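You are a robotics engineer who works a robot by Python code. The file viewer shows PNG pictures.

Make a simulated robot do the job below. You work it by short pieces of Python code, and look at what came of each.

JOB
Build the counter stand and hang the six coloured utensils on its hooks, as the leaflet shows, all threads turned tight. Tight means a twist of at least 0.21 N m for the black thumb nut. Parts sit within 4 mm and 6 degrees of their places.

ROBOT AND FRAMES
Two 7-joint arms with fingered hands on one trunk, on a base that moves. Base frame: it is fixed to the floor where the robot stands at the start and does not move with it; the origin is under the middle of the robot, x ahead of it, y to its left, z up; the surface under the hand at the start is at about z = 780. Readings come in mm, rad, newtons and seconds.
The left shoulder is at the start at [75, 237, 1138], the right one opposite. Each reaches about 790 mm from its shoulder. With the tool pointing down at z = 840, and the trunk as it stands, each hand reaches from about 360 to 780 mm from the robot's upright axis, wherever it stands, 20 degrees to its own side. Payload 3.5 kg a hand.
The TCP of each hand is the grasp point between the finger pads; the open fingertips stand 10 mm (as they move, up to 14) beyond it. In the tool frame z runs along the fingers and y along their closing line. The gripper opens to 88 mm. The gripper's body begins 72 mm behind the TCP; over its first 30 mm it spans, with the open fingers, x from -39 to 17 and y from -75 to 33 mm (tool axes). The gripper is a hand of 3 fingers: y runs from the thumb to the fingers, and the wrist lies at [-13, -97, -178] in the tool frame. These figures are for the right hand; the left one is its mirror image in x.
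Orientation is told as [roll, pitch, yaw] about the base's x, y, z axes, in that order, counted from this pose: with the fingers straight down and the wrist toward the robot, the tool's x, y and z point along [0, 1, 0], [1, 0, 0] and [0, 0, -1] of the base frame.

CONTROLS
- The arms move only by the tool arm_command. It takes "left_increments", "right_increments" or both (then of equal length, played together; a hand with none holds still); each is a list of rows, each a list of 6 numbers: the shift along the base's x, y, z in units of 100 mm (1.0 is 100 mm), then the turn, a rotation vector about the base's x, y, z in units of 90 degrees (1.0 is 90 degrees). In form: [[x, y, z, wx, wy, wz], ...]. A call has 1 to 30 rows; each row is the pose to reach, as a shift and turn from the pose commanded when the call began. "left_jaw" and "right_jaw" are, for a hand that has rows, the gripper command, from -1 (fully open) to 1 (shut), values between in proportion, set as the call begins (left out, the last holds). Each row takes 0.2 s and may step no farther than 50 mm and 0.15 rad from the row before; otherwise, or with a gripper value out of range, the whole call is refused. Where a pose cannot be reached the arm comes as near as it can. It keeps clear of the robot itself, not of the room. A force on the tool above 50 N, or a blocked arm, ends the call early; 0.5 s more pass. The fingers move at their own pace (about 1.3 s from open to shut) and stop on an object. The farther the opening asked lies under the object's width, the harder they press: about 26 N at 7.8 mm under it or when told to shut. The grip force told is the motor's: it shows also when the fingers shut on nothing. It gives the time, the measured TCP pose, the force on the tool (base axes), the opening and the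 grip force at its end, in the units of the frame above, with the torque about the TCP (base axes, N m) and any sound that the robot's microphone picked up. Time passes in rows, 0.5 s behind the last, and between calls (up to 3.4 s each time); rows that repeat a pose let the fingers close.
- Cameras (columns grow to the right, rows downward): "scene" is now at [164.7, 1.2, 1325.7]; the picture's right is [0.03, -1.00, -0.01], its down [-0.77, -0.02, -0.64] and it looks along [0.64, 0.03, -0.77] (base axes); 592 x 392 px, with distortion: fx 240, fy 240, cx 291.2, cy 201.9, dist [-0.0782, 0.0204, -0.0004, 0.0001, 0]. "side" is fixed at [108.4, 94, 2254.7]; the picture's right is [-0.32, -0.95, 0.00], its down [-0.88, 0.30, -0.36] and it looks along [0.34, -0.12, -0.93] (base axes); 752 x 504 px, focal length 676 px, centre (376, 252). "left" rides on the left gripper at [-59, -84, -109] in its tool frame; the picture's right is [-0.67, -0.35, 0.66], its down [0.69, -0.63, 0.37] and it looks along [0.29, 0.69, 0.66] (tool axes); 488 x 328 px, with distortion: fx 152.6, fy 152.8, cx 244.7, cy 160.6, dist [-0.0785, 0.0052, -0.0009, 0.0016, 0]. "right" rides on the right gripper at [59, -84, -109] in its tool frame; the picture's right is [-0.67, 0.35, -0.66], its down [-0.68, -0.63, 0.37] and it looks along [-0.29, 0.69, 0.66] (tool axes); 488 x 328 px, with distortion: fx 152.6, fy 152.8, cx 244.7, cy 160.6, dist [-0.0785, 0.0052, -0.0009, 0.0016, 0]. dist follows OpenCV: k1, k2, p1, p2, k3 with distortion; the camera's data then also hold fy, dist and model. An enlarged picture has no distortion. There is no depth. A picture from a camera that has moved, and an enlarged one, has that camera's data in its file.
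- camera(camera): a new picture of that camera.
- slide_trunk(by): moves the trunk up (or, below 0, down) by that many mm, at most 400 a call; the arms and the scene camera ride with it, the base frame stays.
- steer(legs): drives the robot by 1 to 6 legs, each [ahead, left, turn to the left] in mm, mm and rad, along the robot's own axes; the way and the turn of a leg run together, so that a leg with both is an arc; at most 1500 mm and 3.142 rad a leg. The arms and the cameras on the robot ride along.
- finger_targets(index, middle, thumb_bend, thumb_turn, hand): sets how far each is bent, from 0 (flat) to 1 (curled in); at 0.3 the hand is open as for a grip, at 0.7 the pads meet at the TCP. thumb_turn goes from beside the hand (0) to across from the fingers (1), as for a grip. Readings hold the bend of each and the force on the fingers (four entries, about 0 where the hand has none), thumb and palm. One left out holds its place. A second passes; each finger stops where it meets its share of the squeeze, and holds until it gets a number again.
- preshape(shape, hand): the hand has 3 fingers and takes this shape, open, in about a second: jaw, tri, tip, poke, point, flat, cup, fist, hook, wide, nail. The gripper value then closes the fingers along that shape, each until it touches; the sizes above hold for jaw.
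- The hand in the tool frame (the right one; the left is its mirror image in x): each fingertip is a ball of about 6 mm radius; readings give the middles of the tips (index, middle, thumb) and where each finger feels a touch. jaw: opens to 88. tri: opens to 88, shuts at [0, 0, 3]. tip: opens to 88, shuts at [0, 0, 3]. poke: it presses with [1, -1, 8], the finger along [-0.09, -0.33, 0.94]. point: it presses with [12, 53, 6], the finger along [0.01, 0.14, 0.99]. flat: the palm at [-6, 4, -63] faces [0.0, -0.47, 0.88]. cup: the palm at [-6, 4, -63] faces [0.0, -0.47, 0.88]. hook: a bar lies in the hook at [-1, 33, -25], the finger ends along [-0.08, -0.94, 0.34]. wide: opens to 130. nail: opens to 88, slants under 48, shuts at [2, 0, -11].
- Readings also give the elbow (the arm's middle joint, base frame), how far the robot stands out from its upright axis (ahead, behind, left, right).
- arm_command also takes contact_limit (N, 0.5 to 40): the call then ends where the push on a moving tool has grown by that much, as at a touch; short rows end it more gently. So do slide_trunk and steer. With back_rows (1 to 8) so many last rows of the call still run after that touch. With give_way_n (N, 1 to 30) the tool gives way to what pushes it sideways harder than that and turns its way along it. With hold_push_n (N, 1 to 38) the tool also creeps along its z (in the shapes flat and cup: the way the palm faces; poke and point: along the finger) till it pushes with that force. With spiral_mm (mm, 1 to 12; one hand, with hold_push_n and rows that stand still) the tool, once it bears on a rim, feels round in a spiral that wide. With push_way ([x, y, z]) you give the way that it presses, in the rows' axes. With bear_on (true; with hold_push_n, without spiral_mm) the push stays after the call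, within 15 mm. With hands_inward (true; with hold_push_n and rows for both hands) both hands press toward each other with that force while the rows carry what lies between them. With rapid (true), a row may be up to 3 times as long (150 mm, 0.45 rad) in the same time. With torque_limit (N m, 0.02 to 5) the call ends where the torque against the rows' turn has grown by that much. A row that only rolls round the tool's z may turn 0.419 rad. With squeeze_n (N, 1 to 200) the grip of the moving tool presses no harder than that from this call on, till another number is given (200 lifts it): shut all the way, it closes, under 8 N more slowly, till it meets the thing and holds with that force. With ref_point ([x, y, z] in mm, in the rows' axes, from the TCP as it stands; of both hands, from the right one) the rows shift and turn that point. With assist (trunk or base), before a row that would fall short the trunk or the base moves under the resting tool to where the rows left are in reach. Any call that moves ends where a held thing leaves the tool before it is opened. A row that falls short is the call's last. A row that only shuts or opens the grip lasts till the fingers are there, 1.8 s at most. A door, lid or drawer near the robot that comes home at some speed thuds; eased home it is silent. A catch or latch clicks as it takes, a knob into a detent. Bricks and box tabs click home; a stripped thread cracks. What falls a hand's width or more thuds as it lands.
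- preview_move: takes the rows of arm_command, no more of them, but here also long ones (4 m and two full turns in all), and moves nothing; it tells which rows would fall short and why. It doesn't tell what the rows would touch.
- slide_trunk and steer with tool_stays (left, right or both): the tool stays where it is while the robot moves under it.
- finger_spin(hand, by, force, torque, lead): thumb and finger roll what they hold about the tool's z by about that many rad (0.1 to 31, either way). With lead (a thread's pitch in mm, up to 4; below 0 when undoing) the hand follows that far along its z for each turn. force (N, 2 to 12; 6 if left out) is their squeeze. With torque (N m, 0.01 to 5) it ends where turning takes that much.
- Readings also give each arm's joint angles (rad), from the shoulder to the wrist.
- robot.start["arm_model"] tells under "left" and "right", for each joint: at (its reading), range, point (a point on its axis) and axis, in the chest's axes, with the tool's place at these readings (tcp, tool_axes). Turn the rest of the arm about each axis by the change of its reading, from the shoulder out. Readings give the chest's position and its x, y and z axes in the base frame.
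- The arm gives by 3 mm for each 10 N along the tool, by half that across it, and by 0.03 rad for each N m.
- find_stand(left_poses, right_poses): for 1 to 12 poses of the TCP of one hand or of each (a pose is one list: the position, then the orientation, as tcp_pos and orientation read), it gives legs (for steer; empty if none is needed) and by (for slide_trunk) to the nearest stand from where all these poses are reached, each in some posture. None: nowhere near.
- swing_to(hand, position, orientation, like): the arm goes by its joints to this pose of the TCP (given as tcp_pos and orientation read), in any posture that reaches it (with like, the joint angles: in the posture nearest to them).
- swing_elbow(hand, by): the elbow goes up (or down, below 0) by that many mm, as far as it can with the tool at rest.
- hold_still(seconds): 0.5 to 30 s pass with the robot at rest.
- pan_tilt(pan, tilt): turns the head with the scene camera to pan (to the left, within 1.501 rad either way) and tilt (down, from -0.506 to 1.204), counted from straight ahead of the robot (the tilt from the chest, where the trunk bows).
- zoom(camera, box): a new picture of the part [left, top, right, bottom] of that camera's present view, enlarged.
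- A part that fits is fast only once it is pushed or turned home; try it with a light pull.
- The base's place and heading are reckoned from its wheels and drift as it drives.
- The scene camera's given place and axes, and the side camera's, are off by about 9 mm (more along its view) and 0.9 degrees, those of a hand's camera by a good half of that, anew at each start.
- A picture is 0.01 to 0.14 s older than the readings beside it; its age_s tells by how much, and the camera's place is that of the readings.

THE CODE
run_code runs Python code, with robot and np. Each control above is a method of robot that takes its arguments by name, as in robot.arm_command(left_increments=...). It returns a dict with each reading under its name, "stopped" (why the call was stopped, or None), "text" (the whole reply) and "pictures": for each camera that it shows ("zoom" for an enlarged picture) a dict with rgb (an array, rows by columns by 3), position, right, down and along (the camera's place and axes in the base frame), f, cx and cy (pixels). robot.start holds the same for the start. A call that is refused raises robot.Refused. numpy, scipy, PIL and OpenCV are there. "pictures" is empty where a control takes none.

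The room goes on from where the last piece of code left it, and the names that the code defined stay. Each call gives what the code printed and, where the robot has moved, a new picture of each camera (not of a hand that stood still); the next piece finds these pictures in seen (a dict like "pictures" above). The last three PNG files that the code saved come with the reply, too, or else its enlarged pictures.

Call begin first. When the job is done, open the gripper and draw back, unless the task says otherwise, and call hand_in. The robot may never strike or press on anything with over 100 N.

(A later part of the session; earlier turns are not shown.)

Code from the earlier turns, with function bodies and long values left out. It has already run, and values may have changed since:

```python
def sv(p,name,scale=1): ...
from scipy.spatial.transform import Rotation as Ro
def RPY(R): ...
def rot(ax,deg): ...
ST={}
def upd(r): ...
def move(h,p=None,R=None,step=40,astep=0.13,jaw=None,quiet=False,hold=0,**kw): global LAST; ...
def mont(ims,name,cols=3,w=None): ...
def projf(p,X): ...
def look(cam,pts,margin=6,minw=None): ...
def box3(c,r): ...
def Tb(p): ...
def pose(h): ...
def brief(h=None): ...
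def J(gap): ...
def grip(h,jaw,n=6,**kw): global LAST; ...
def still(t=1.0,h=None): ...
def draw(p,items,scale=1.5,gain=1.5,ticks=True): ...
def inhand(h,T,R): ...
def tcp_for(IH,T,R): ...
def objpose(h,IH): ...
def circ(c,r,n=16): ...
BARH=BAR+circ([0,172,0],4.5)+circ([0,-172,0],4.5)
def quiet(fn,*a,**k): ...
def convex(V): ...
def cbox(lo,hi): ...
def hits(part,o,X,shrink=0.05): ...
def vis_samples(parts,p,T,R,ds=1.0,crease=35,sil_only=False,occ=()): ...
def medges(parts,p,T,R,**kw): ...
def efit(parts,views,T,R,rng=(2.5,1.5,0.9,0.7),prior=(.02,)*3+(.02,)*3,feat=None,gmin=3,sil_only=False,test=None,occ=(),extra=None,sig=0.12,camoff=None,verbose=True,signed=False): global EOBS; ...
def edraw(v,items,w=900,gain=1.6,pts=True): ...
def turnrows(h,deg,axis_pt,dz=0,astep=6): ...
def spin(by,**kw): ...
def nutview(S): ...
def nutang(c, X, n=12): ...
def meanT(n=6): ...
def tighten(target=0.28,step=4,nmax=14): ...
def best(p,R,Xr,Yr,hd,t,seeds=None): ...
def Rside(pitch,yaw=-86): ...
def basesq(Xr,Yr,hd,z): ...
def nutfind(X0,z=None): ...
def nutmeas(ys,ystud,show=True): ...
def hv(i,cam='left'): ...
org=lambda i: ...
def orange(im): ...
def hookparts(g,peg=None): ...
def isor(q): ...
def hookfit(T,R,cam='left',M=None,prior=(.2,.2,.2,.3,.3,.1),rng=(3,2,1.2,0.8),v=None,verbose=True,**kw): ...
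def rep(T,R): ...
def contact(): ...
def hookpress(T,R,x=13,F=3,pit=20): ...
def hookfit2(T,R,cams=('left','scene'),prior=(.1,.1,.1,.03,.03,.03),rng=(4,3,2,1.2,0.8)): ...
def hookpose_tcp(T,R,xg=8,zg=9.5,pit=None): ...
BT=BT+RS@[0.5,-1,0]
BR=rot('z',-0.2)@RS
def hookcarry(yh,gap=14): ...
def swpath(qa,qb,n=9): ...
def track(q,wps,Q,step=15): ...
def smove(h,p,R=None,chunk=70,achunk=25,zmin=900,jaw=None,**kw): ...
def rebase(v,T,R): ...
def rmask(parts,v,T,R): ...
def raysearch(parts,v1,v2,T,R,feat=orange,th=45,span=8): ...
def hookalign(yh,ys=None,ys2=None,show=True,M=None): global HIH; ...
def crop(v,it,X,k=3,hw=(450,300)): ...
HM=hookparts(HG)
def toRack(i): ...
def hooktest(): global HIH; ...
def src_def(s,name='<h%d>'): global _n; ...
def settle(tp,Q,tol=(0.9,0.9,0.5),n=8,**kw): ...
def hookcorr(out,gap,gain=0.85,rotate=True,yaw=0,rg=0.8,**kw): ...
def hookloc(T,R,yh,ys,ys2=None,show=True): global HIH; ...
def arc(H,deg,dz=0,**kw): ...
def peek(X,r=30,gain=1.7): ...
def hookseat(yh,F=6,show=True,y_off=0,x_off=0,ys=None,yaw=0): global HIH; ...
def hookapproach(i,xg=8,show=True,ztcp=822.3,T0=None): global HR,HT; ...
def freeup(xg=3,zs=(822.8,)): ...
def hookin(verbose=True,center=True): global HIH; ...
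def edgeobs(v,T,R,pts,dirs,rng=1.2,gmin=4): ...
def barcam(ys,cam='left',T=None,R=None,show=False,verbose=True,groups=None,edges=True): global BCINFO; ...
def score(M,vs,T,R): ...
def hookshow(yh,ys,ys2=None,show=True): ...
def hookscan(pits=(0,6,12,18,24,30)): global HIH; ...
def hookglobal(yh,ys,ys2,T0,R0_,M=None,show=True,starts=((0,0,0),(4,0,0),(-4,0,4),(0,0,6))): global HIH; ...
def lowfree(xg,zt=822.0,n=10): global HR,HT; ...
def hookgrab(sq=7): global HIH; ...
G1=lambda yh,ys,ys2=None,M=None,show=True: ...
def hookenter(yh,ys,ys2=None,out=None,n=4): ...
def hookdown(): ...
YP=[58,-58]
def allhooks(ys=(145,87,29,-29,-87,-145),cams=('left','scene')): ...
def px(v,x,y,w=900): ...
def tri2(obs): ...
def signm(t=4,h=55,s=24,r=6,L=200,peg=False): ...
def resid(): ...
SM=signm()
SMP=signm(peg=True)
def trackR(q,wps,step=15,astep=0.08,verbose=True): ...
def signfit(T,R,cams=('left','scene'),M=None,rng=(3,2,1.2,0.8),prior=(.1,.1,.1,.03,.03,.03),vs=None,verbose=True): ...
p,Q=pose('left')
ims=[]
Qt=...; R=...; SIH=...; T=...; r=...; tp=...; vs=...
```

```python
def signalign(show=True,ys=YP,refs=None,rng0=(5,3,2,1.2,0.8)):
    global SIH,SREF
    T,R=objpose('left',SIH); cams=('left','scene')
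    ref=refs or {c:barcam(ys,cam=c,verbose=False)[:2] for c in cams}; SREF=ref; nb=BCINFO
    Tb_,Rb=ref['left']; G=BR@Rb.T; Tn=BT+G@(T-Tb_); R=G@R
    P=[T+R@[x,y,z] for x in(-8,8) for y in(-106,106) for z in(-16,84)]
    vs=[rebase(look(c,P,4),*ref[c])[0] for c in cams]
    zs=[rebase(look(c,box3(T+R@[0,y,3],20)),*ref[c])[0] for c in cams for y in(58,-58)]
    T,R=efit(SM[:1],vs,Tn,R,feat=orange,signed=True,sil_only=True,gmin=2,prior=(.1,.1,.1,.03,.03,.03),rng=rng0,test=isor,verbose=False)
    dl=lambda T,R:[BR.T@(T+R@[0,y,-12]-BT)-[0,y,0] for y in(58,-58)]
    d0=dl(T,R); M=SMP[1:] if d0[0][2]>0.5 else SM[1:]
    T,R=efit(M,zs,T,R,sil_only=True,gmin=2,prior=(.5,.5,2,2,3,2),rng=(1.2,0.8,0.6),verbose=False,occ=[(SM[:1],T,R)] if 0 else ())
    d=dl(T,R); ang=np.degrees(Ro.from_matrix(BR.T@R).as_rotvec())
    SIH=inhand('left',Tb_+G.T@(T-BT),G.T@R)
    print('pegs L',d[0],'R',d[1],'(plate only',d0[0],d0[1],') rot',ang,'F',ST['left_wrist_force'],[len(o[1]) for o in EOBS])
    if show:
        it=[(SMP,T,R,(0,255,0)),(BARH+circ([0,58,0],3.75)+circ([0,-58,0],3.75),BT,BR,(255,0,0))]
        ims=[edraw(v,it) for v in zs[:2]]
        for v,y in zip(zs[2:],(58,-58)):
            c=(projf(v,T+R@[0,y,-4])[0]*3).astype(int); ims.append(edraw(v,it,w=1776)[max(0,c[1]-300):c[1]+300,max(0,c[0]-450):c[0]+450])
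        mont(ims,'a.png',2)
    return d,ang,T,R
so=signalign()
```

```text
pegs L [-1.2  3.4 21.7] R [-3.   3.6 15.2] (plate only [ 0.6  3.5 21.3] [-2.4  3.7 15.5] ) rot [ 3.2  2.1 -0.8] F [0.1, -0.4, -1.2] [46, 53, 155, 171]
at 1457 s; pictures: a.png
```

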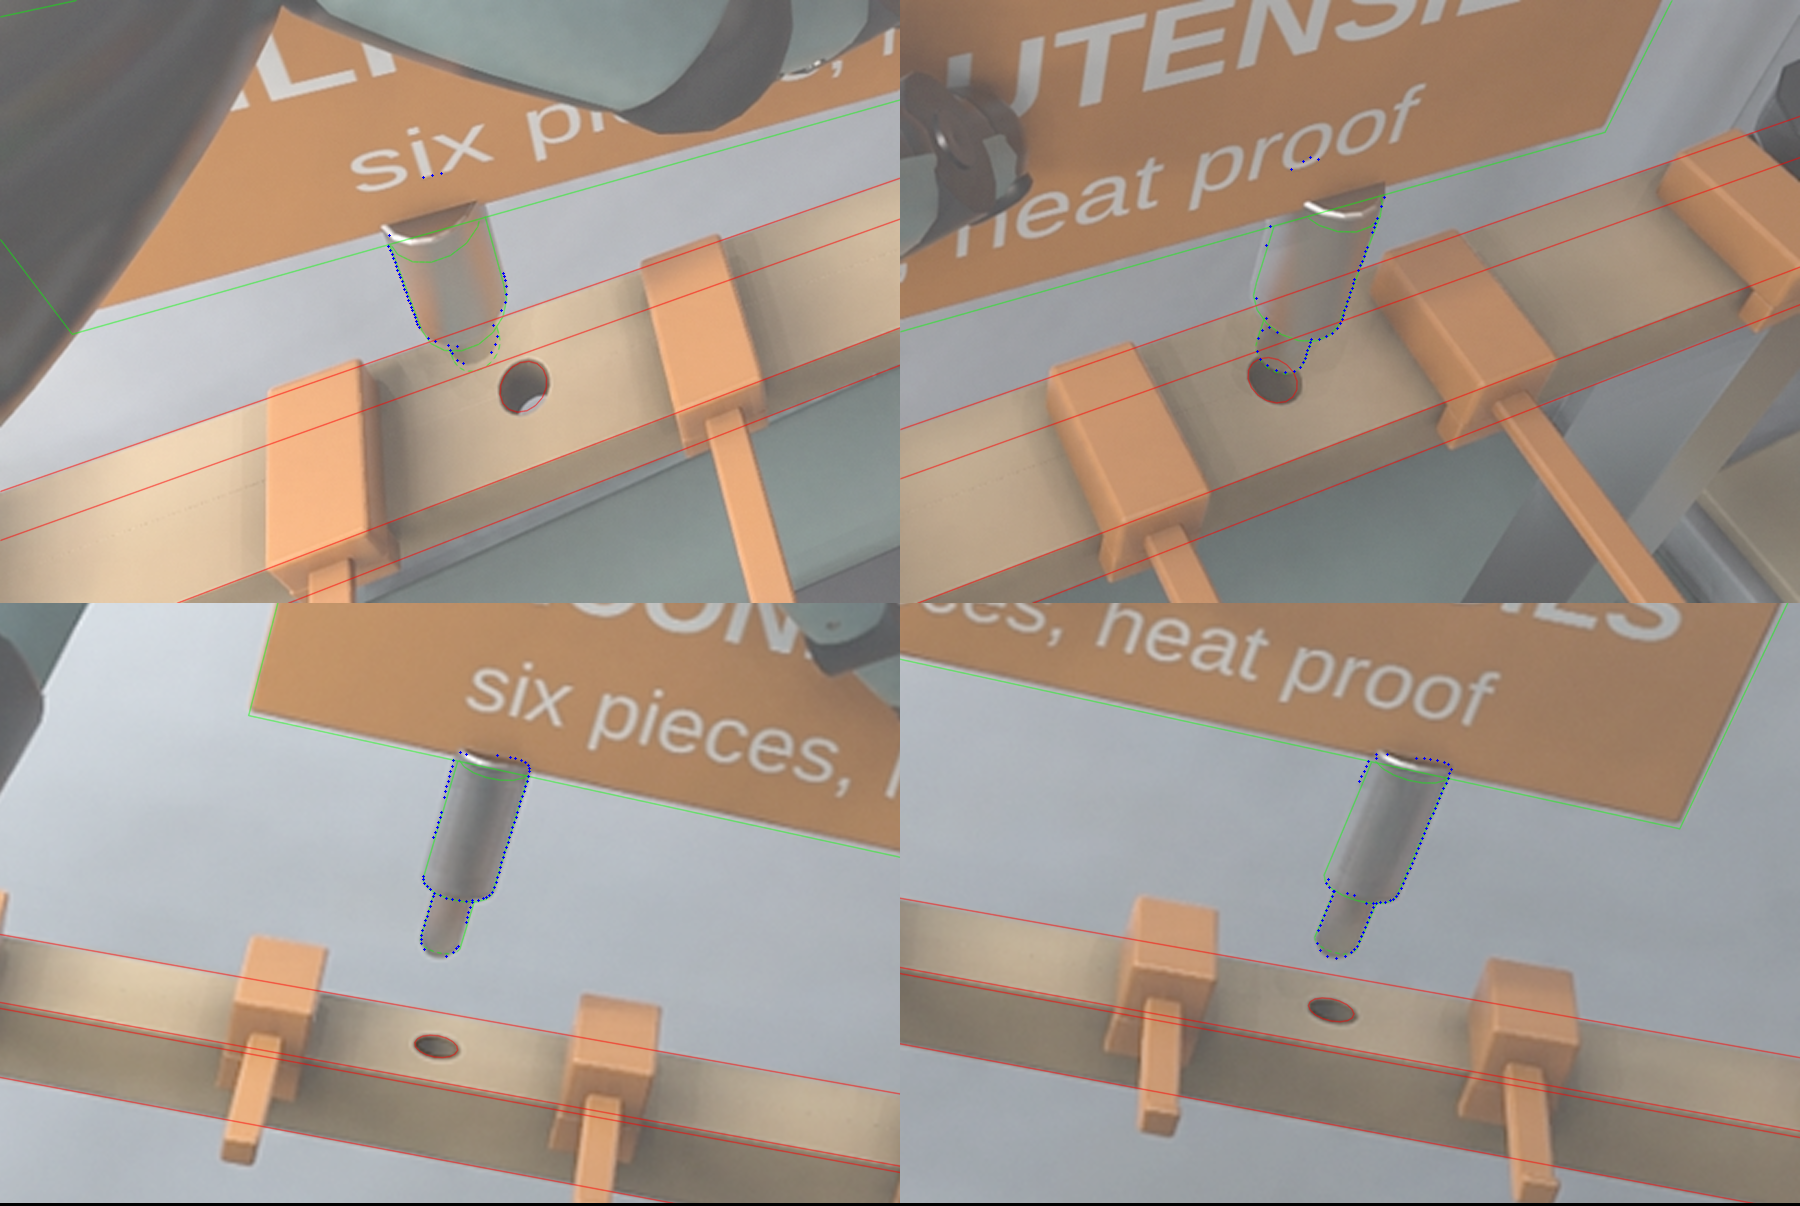

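```python
def signcorr(so,gap,gain=1.0,rg=0.9,roll=0,**kw):
    d,ang,T,R=so; p,Q=pose('left'); piv=p+Q@(SIH[0]+SIH[1]@[0,0,-12]); dm=np.mean(d,0)
    D=Ro.from_rotvec(Ro.from_matrix(BR@rot('x',roll)@R.T).as_rotvec()*rg).as_matrix()
    return move('left',piv+D@(p-piv)+BR@[-gain*dm[0],-gain*dm[1],gap-dm[2]],D@Q,step=kw.pop('step',4),astep=0.03,contact_limit=kw.pop('contact_limit',3),quiet=True,**kw)
def signalign(show=True,ys=YP,refs=None,rng0=(5,3,2,1.2,0.8)):
    global SIH,SREF
    T,R=objpose('left',SIH); cams=('left','scene')
    ref=refs or {c:barcam(ys,cam=c,verbose=False)[:2] for c in cams}; SREF=ref
    Tb_,Rb=ref['left']; G=BR@Rb.T; Tn=BT+G@(T-Tb_); R=G@R
    P=[T+R@[x,y,z] for x in(-8,8) for y in(-106,106) for z in(-16,84)]
    vs=[rebase(look(c,P,4),*ref[c])[0] for c in cams]
    zs=[rebase(look(c,box3(T+R@[0,y,3],20)),*ref[c])[0] for c in cams for y in(58,-58)]
    T,R=efit(SM[:1],vs,Tn,R,feat=orange,signed=True,sil_only=True,gmin=2,prior=(.1,.1,.1,.03,.03,.03),rng=rng0,test=isor,verbose=False)
    dl=lambda T,R:[BR.T@(T+R@[0,y,-12]-BT)-[0,y,0] for y in(58,-58)]
    d0=dl(T,R); M=SMP if d0[0][2]>0.5 else SM
    T,R=efit(M,zs+vs,T,R,sil_only=True,gmin=2,prior=(.5,.5,.5,.3,.3,.3),rng=(1.5,1.0,0.7),verbose=False)
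    d=dl(T,R); ang=np.degrees(Ro.from_matrix(BR.T@R).as_rotvec())
    SIH=inhand('left',Tb_+G.T@(T-BT),G.T@R)
    print('pegs L',d[0],'R',d[1],'(plate only',d0[0],d0[1],') rot',ang,'F',ST['left_wrist_force'],[len(o[1]) for o in EOBS],'refs',[(BR.T@(ref[c][0]-BT),np.degrees(Ro.from_matrix(BR.T@ref[c][1]).as_rotvec())) for c in cams])
    if show:
        it=[(SMP,T,R,(0,255,0)),(BARH+circ([0,58,0],3.75)+circ([0,-58,0],3.75),BT,BR,(255,0,0))]
        ims=[edraw(v,it) for v in zs[:2]]
        for v,y in zip(zs[2:],(58,-58)):
            c=(projf(v,T+R@[0,y,-4])[0]*3).astype(int); ims.append(edraw(v,it,w=1776)[max(0,c[1]-300):c[1]+300,max(0,c[0]-450):c[0]+450])
        mont(ims,'a.png',2)
    return d,ang,T,R
so=signalign(show=False)
signcorr(so,10); brief('left'); so=signalign()
```

```text
pegs L [ 0.3  3.3 21.2] R [-2.7  3.5 15.4] (plate only [ 0.7  3.4 21.3] [-2.2  3.6 15.4] ) rot [ 2.9  3.5 -1.4] F [0.1, -0.4, -1.2] [129, 122, 472, 558, 491, 587] refs [(array([-0.6, -0.4,  0.8]), array([ 0., -0.,  0.])), (array([ 2.6, -0.4, -0.2]), array([-0.1,  0. , -0.1]))]
left: p=[ 903.7 -289.4 1205.4] rpy=[-47.3  -5.7   6.1] F=[-0.4  0.9 -1.6] T=[-0.03, 0.04, 0.0] gap=2.0 grip=15.2 el=[ 559. -105. 1132.] q=[0.26, 0.79, 0.79, 1.59, 1.19, -1.52, 1.18]
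pegs L [ 21.1 -10.4   8.9] R [ 2.  -8.5 17.9] (plate only [ 21.5 -10.5   8.8] [ 2.  -8.5 18. ] ) rot [ -5.5 -12.2  -9. ] F [-0.4, 0.9, -1.6] [77, 125, 441, 547, 399, 557] refs [(array([-1.2, -1. ,  0.4]), array([-0.2, -0.1,  0.1])), (array([ 2.7, -0.5, -0.3]), array([-0.1,  0. , -0.1]))]
at 1459 s; pictures: scene, left, side, a.png
```

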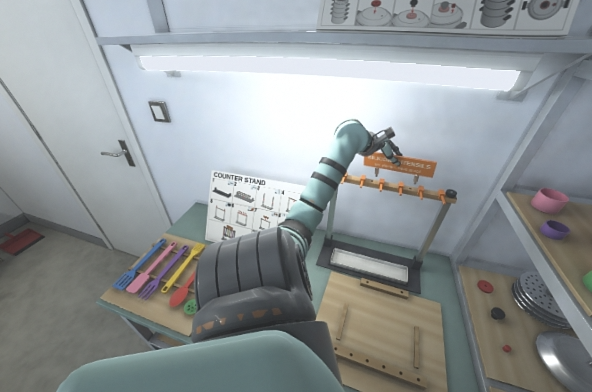

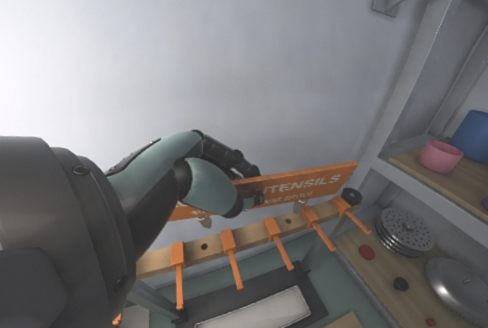

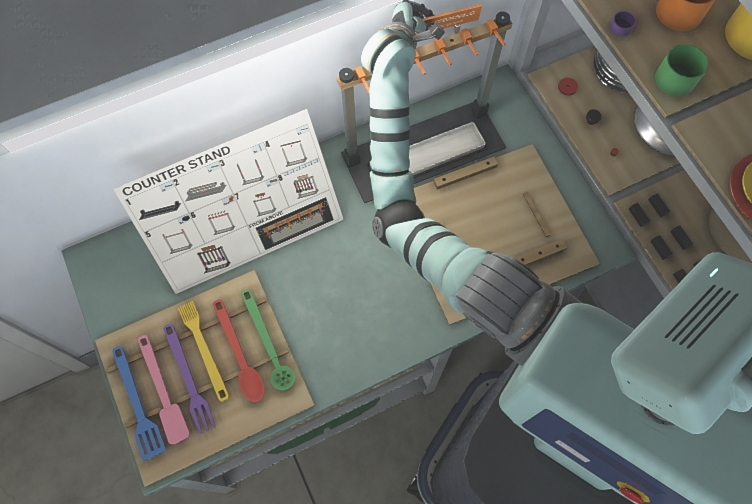

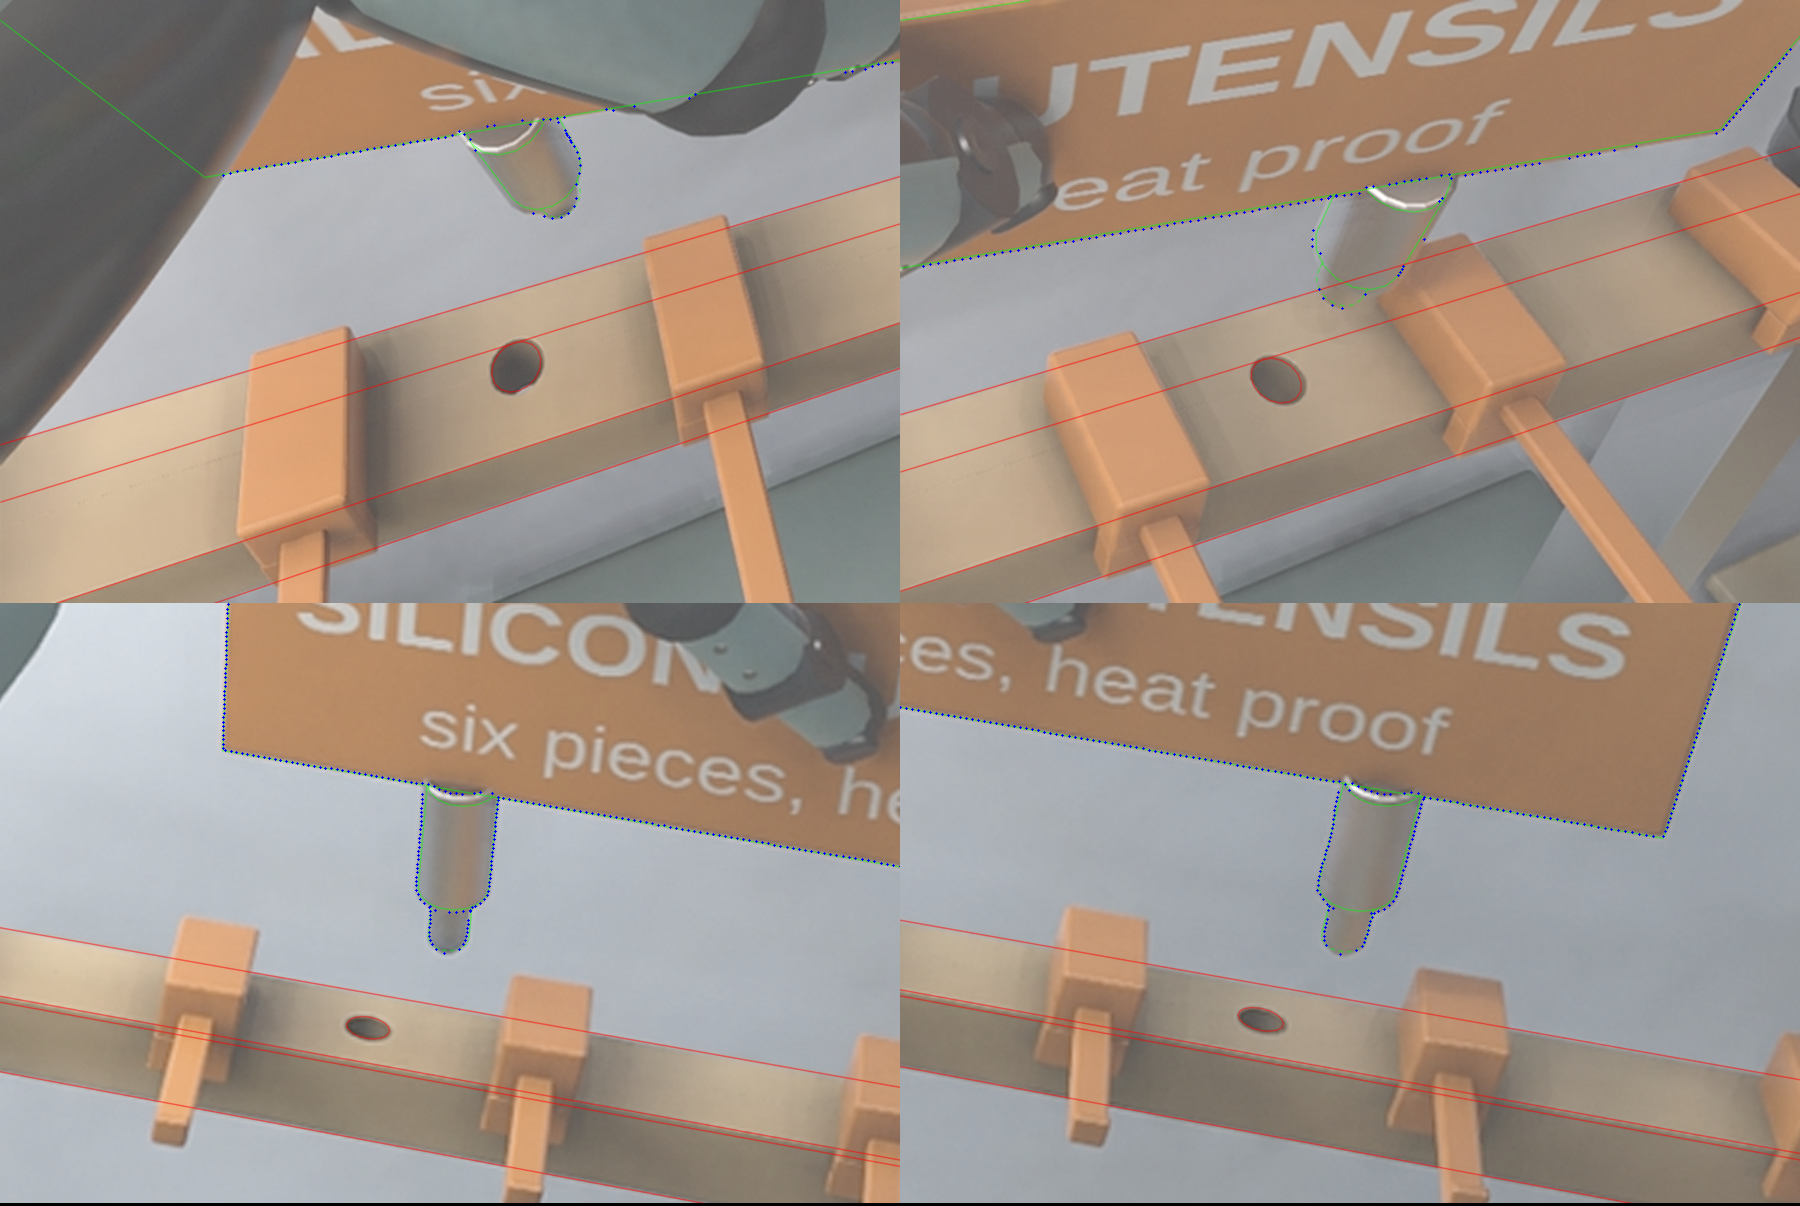

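```python
print(ST['left_fingertips'],ST['left_touch'],ST['left_finger forces'],[ (k,v) for k,v in ST.items() if 'bend' in k and 'left' in k])
T,R=objpose('left',SIH); rep(T,R)
still(1.0,'left'); print(ST['left_fingertips']); so=signalign(show=False); T,R=objpose('left',SIH); rep(T,R)
p,Q=pose('left')
a=look('left',box3(p,35)); b=look('scene',box3(p,35)); c=look('side',box3(p+[0,0,-20],40))
mont([draw(v,[],scale=800/v['rgb'].shape[1],gain=1.8) for v in(a,b,c)],'a.png',2)
```

```text
[[-7.7, 5.0, 3.7], [9.6, 7.0, 3.0], [0.8, -6.9, 1.9]] [[-8.4, 0.0, 2.8], [10.1, 2.8, 3.1], [-0.7, -4.0, 1.9]] [7.4, 4.5, 0.1, 0.0, 12.1, 0.0] [('left_bend', [0.71, 0.69, 0.68, 1.0])]
 tips in hook frame [[11.3, -4.8, 60.3], [-2.2, 0.3, 57.4]] touch [[6.6, -5.7, 61.9], [5.4, 8.2, 49.5], [1.0, -0.2, 58.0]] F [-0.4, 0.9, -1.6] grip 15.2
left meanF [-0.3, -0.08, -0.65] F [0.5, 0.9, 0.2] T [0.02, -0.01, -0.02] ff [9.1, 4.2, 0.1, 0.0, 13.2, 0.0] touch [[-4.4, 3.2, 3.3], [8.5, 1.0, 1.8], [0.0, -2.0, 2.5]]
[[-4.3, 6.6, 4.1], [9.5, 5.9, 2.9], [0.5, -6.0, 2.2]]
pegs L [ 1.1 -3.3  8.5] R [-5.7 -3.1 12.4] (plate only [ 1.9 -3.4  8.3] [-5.1 -3.1 12.3] ) rot [-1.9  1.4 -3.4] F [0.5, 0.9, 0.2] [120, 101, 484, 520, 468, 587] refs [(array([-1.2, -0.9,  0.5]), array([-0.2, -0.2,  0.1])), (array([ 2.4, -0.4, -0.1]), array([-0.1, -0. , -0.1]))]
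 tips in hook frame [[9.8, -4.5, 61.4], [-2.8, -0.9, 57.9]] touch [[6.3, -4.3, 61.7], [4.2, 5.7, 53.3], [1.2, -1.1, 58.5]] F [0.5, 0.9, 0.2] grip 14.9
at 1460 s; pictures: scene, side, a.png
```

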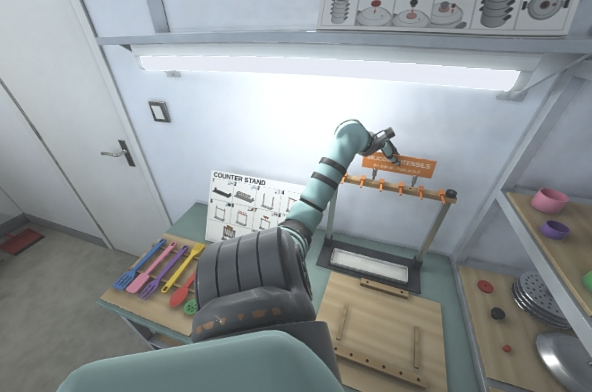

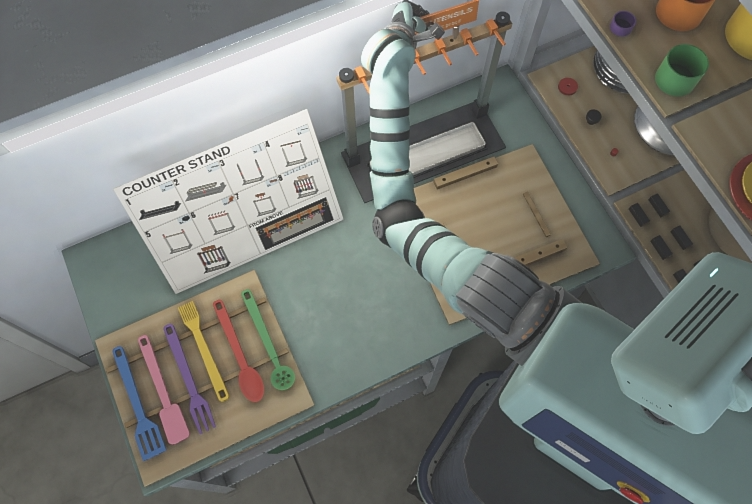

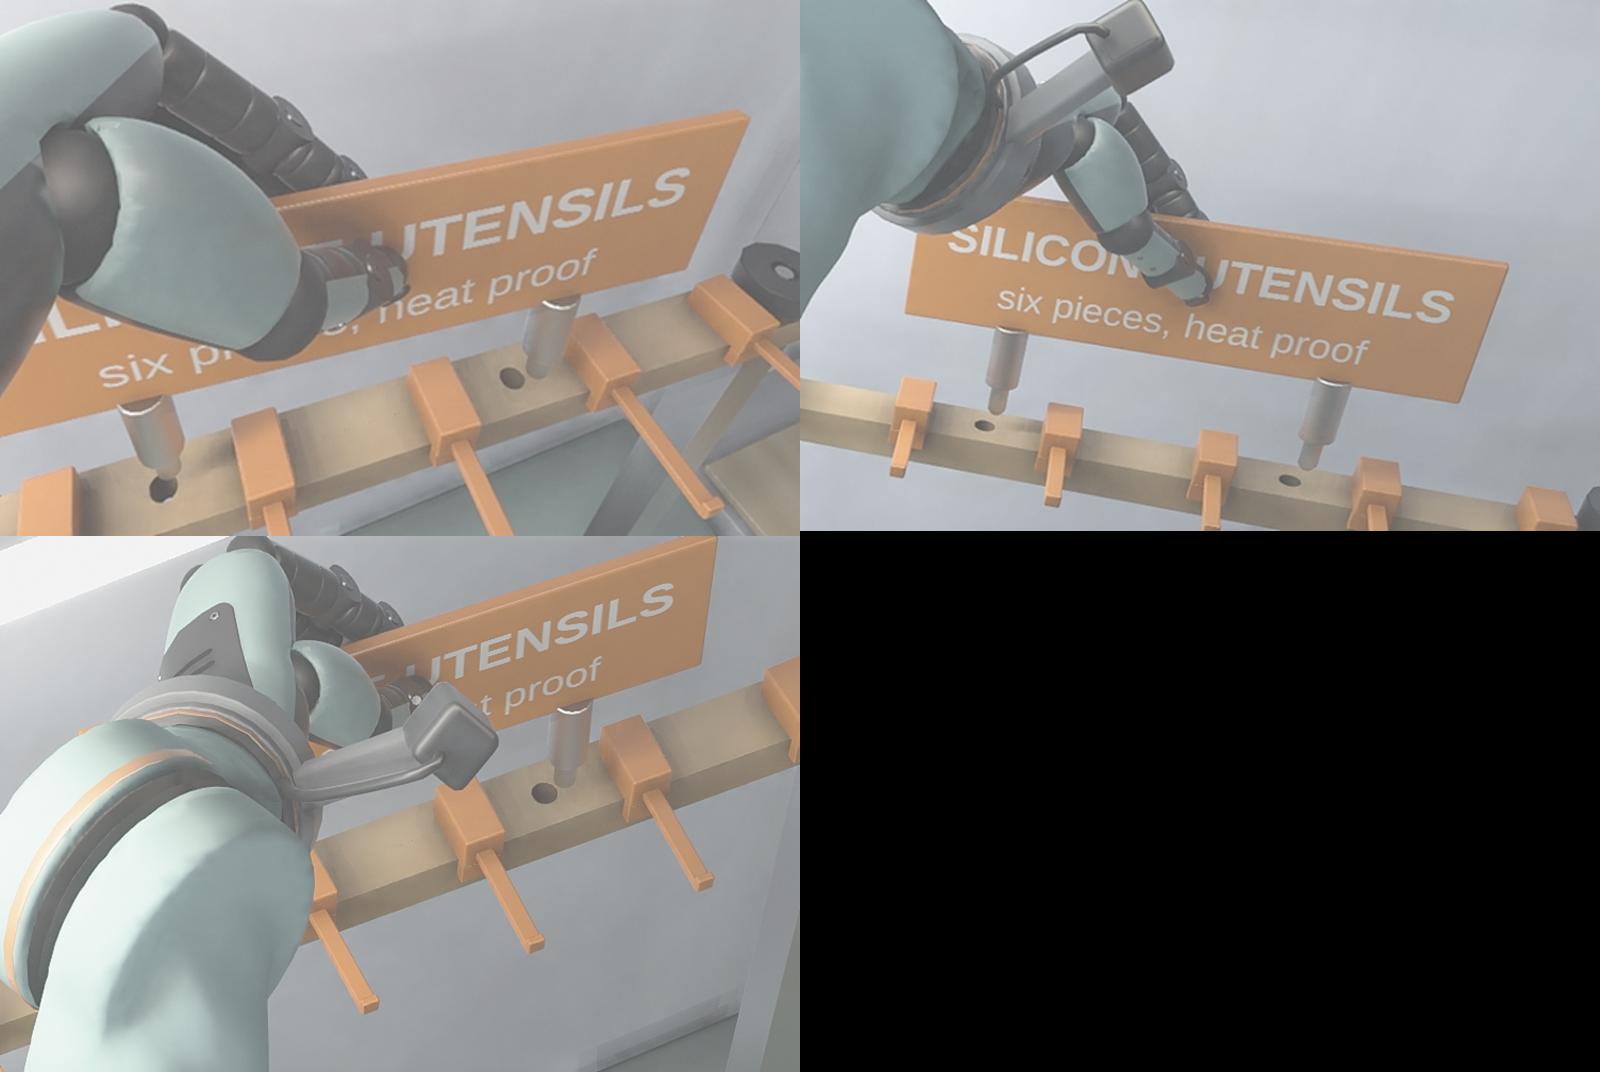

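```python
for k in range(6):
    upd(robot.hold_still(seconds=0.5+0.13*k)); o=quiet(signalign,show=False); print(o[0][0],o[0][1],o[1],ST['left_fingertips'],ST['left_finger forces'])
sv(seen['scene'],'a.png')
```

```text
[ 18.9 -11.3   7.2] [ 0.  -9.2 18.5] [ -6.5 -10.5  -8.8] [[-7.6, 3.6, 2.4], [9.2, 7.4, 3.1], [0.2, -7.1, 2.6]] [7.5, 4.4, 0.0, 0.1, 11.9, 0.0]
[ 7.3 -3.5  1.1] [-1.3 -2.7 11.6] [-5.   4.1 -4.4] [[-1.8, 6.3, 2.6], [9.9, 5.5, 2.3], [-0.5, -6.4, 2.2]] [9.1, 2.4, 0.0, 0.0, 11.6, 0.0]
[-13.8  -0.3  10.6] [-2.1  0.3 10.7] [-0.3  5.2  5.8] [[-1.8, 6.3, 2.6], [9.9, 5.5, 2.3], [0.5, -7.0, 2.1]] [9.8, 2.5, 0.1, 0.0, 12.4, 0.0]
[ 8.4 -6.8  7. ] [-0.8 -6.1 15.1] [-4.2 -4.  -4.4] [[-6.7, 4.4, 2.5], [9.6, 7.4, 2.1], [-0.3, -6.0, 1.9]] [8.1, 4.6, 0.0, 0.0, 12.7, 0.1]
[ 0.  -3.5  7.3] [-1.6 -3.3 12.7] [-2.6 -0.2 -0.8] [[-3.5, 6.4, 3.1], [10.6, 5.7, 3.0], [-0.3, -6.0, 1.9]] [9.2, 3.4, 0.0, 0.0, 12.5, 0.0]
[-0.  -3.5  7.3] [-1.6 -3.4 12.6] [-2.6 -0.2 -0.8] [[-3.5, 6.4, 3.1], [10.6, 5.7, 3.0], [-0.3, -6.0, 1.9]] [9.2, 3.4, 0.1, 0.0, 12.5, 0.0]
at 1465 s; pictures: scene, side, a.png
```

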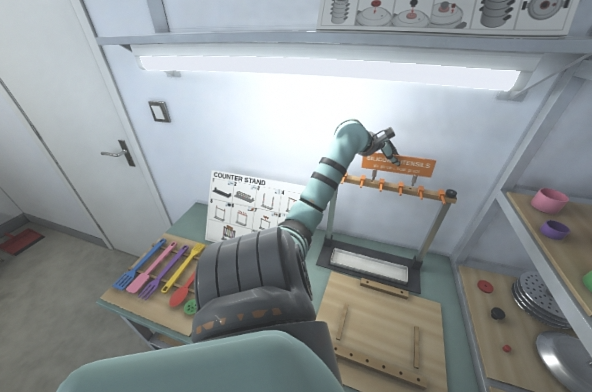

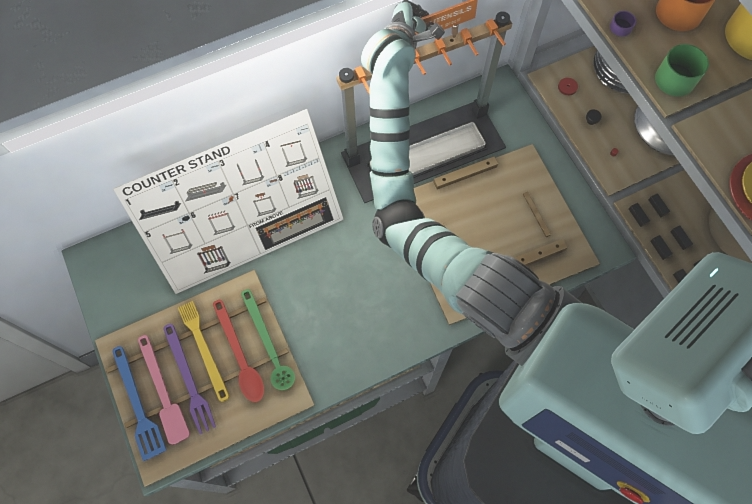

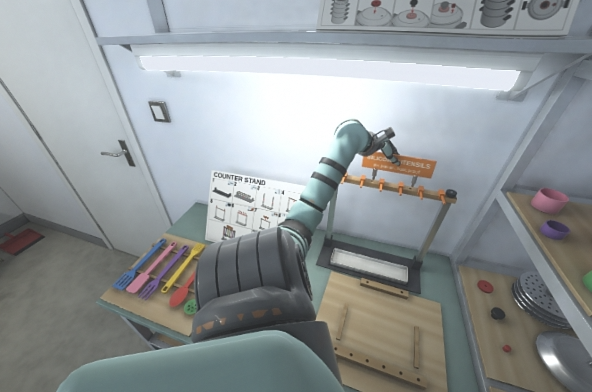

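```python
def signsteady(n=8,show=True):
    prev_=None
    for k in range(n):
        upd(robot.hold_still(seconds=0.6)); o=quiet(signalign,show=show)
        print(o[0][0],o[0][1],o[1],ST['left_wrist_force'],ST['left_fingertips'][0],ST['left_finger forces'])
        if prev_ is not None and np.abs(np.array(o[0])-np.array(prev_[0])).max()<0.5: return o,True
        prev_=o
    return o,False
so,ok=signsteady(show=False)
if ok:
    signcorr(so,5,roll=-1.2,step=1.0); so,ok=signsteady()
```

```text
[-0.  -3.4  7.4] [-1.6 -3.3 12.7] [-2.6 -0.2 -0.8] [0.1, -0.1, -0.4] [-3.5, 6.4, 3.1] [9.2, 3.4, 0.1, 0.1, 12.5, 0.0]
[-0.  -3.5  7.3] [-1.6 -3.3 12.6] [-2.6 -0.2 -0.8] [0.2, 0.6, 0.2] [-3.5, 6.4, 3.1] [9.2, 3.4, 0.1, 0.0, 12.5, 0.0]
[2.6 1.  3.5] [-3.2  1.2  5.6] [-1.   0.3 -2.9] [-0.1, 0.2, -0.6] [-3.2, 5.9, 3.2] [9.2, 3.3, 0.0, 0.0, 12.4, 0.1]
[-5.4  2.1  4.3] [-2.   2.2  3.9] [0.2 2.5 1.7] [-0.3, -1.1, -0.4] [-0.8, 4.4, 2.6] [10.7, 2.9, 0.0, 0.1, 13.2, 0.0]
[-5.2  2.1  4. ] [-2.1  2.2  3.8] [0.1 2.5 1.6] [0.6, -0.5, -0.3] [-0.8, 4.4, 2.6] [10.7, 2.9, 0.0, 0.0, 13.1, 0.0]
at 1470 s; pictures: scene, left, side, a.png
```

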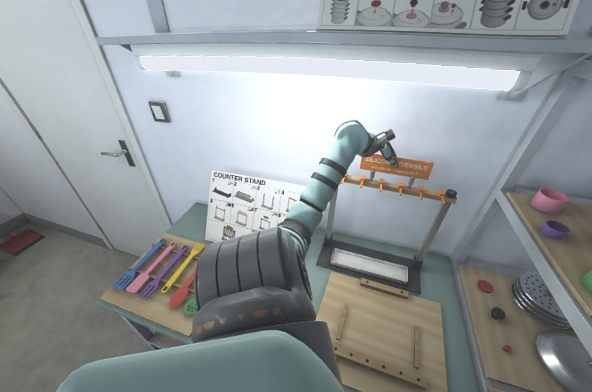

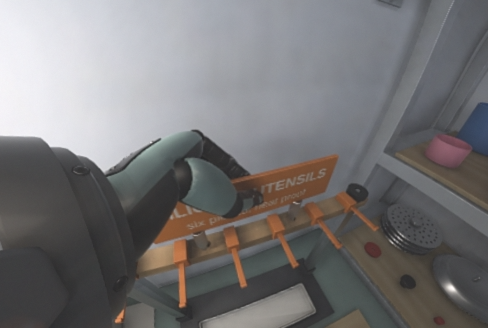

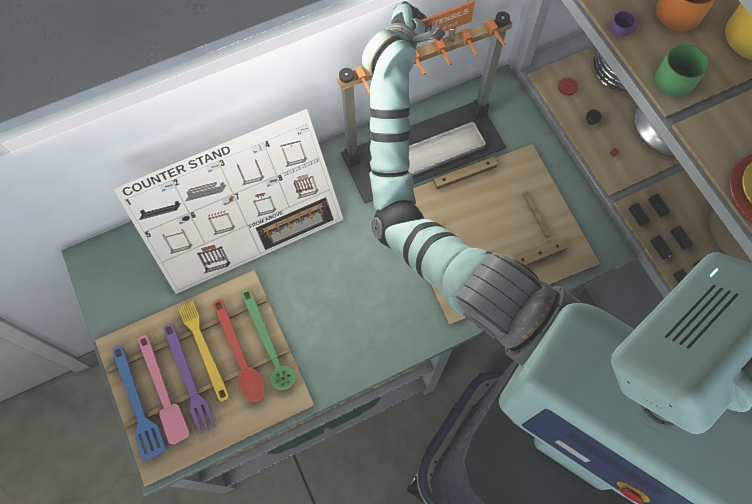

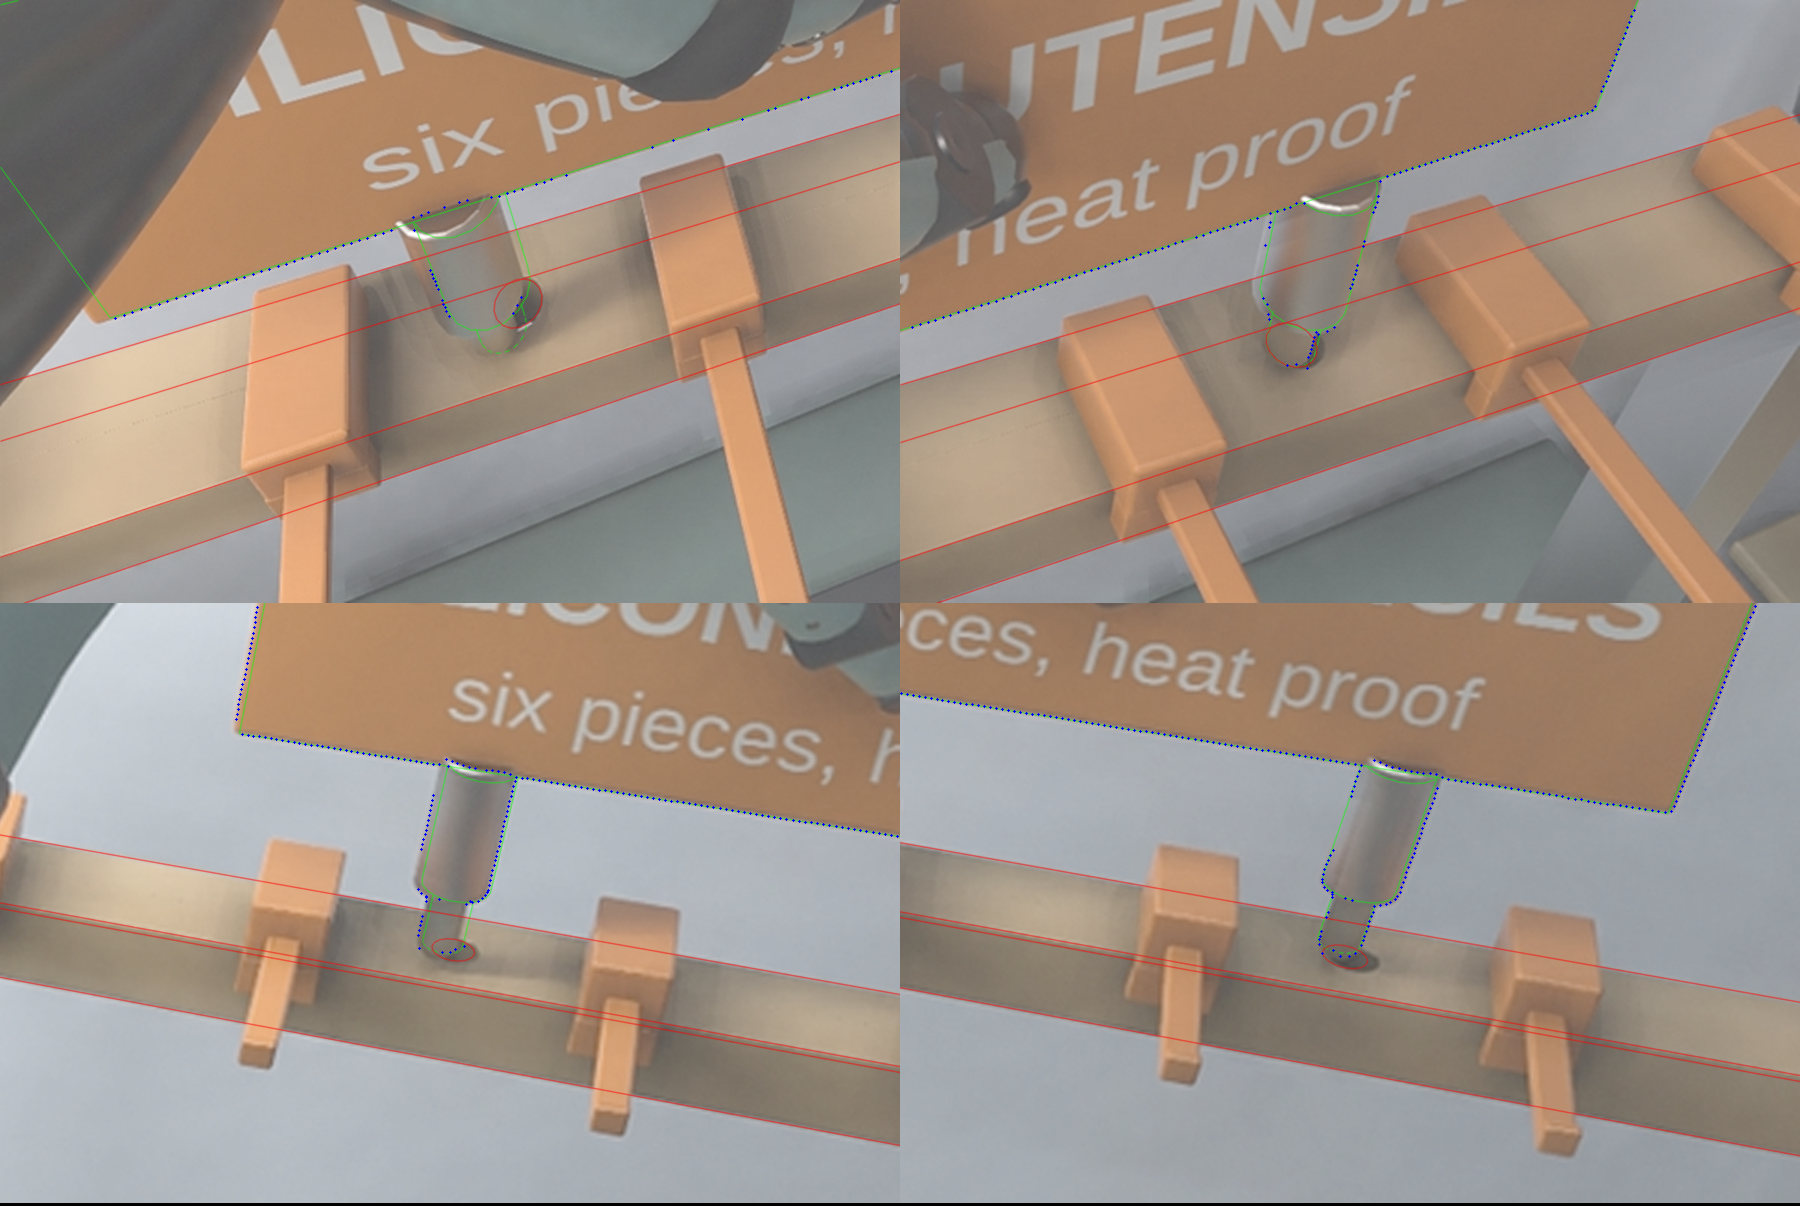

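```python
p,Q=pose('left'); move('left',p+[0,0,7],Q,step=1.5,quiet=True)
grip('left',1,n=6,squeeze_n=9)
HYAW={145:0.2,87:0.2,29:0.6,-29:-0.9,-87:-0.4,-145:3.5}
print(type(HM[0]),HM[0].keys() if isinstance(HM[0],dict) else '')
def xform(parts,T,R): return [convex(T+np.array(p_['V'])@R.T) for p_ in parts]
so,ok=signsteady()
```

```text
left: p=[ 904.2 -286.6 1206.6] rpy=[-45.9  -5.6   6.4] F=[ 0.1  0.1 -0.6] T=[-0.01, 0.0, -0.04] gap=2.6 grip=9.2 el=[ 561. -106. 1136.] q=[0.26, 0.81, 0.78, 1.59, 1.18, -1.54, 1.2]
   tips [[-6.2, 5.2, 3.0], [10.1, 5.8, 3.4], [0.7, -6.8, 1.9]] ff [4.5, 2.7, 0.0, 0.0, 7.2, 0.0] [('left_touch', [[-5.6, 1.3, 3.0], [10.4, 2.4, 3.6], [0.3, -2.8, 1.8]])]
<class 'dict'> dict_keys(['V', 'eq', 'E'])
[ 5.5 -0.9 10.2] [-2.  -0.6 13.8] [-1.8 -1.2 -3.6] [-0.6, 0.7, -1.7] [-5.7, 6.0, 4.0] [4.4, 2.6, 0.0, 0.0, 7.0, 0.1]
[ 5.2 -0.9 10.3] [-2.1 -0.6 13.8] [-1.8 -1.1 -3.6] [-0.7, 0.2, 0.0] [-5.7, 6.0, 4.0] [4.4, 2.6, 0.1, 0.0, 7.0, 0.0]
at 1474 s; pictures: scene, left, side, a.png
```

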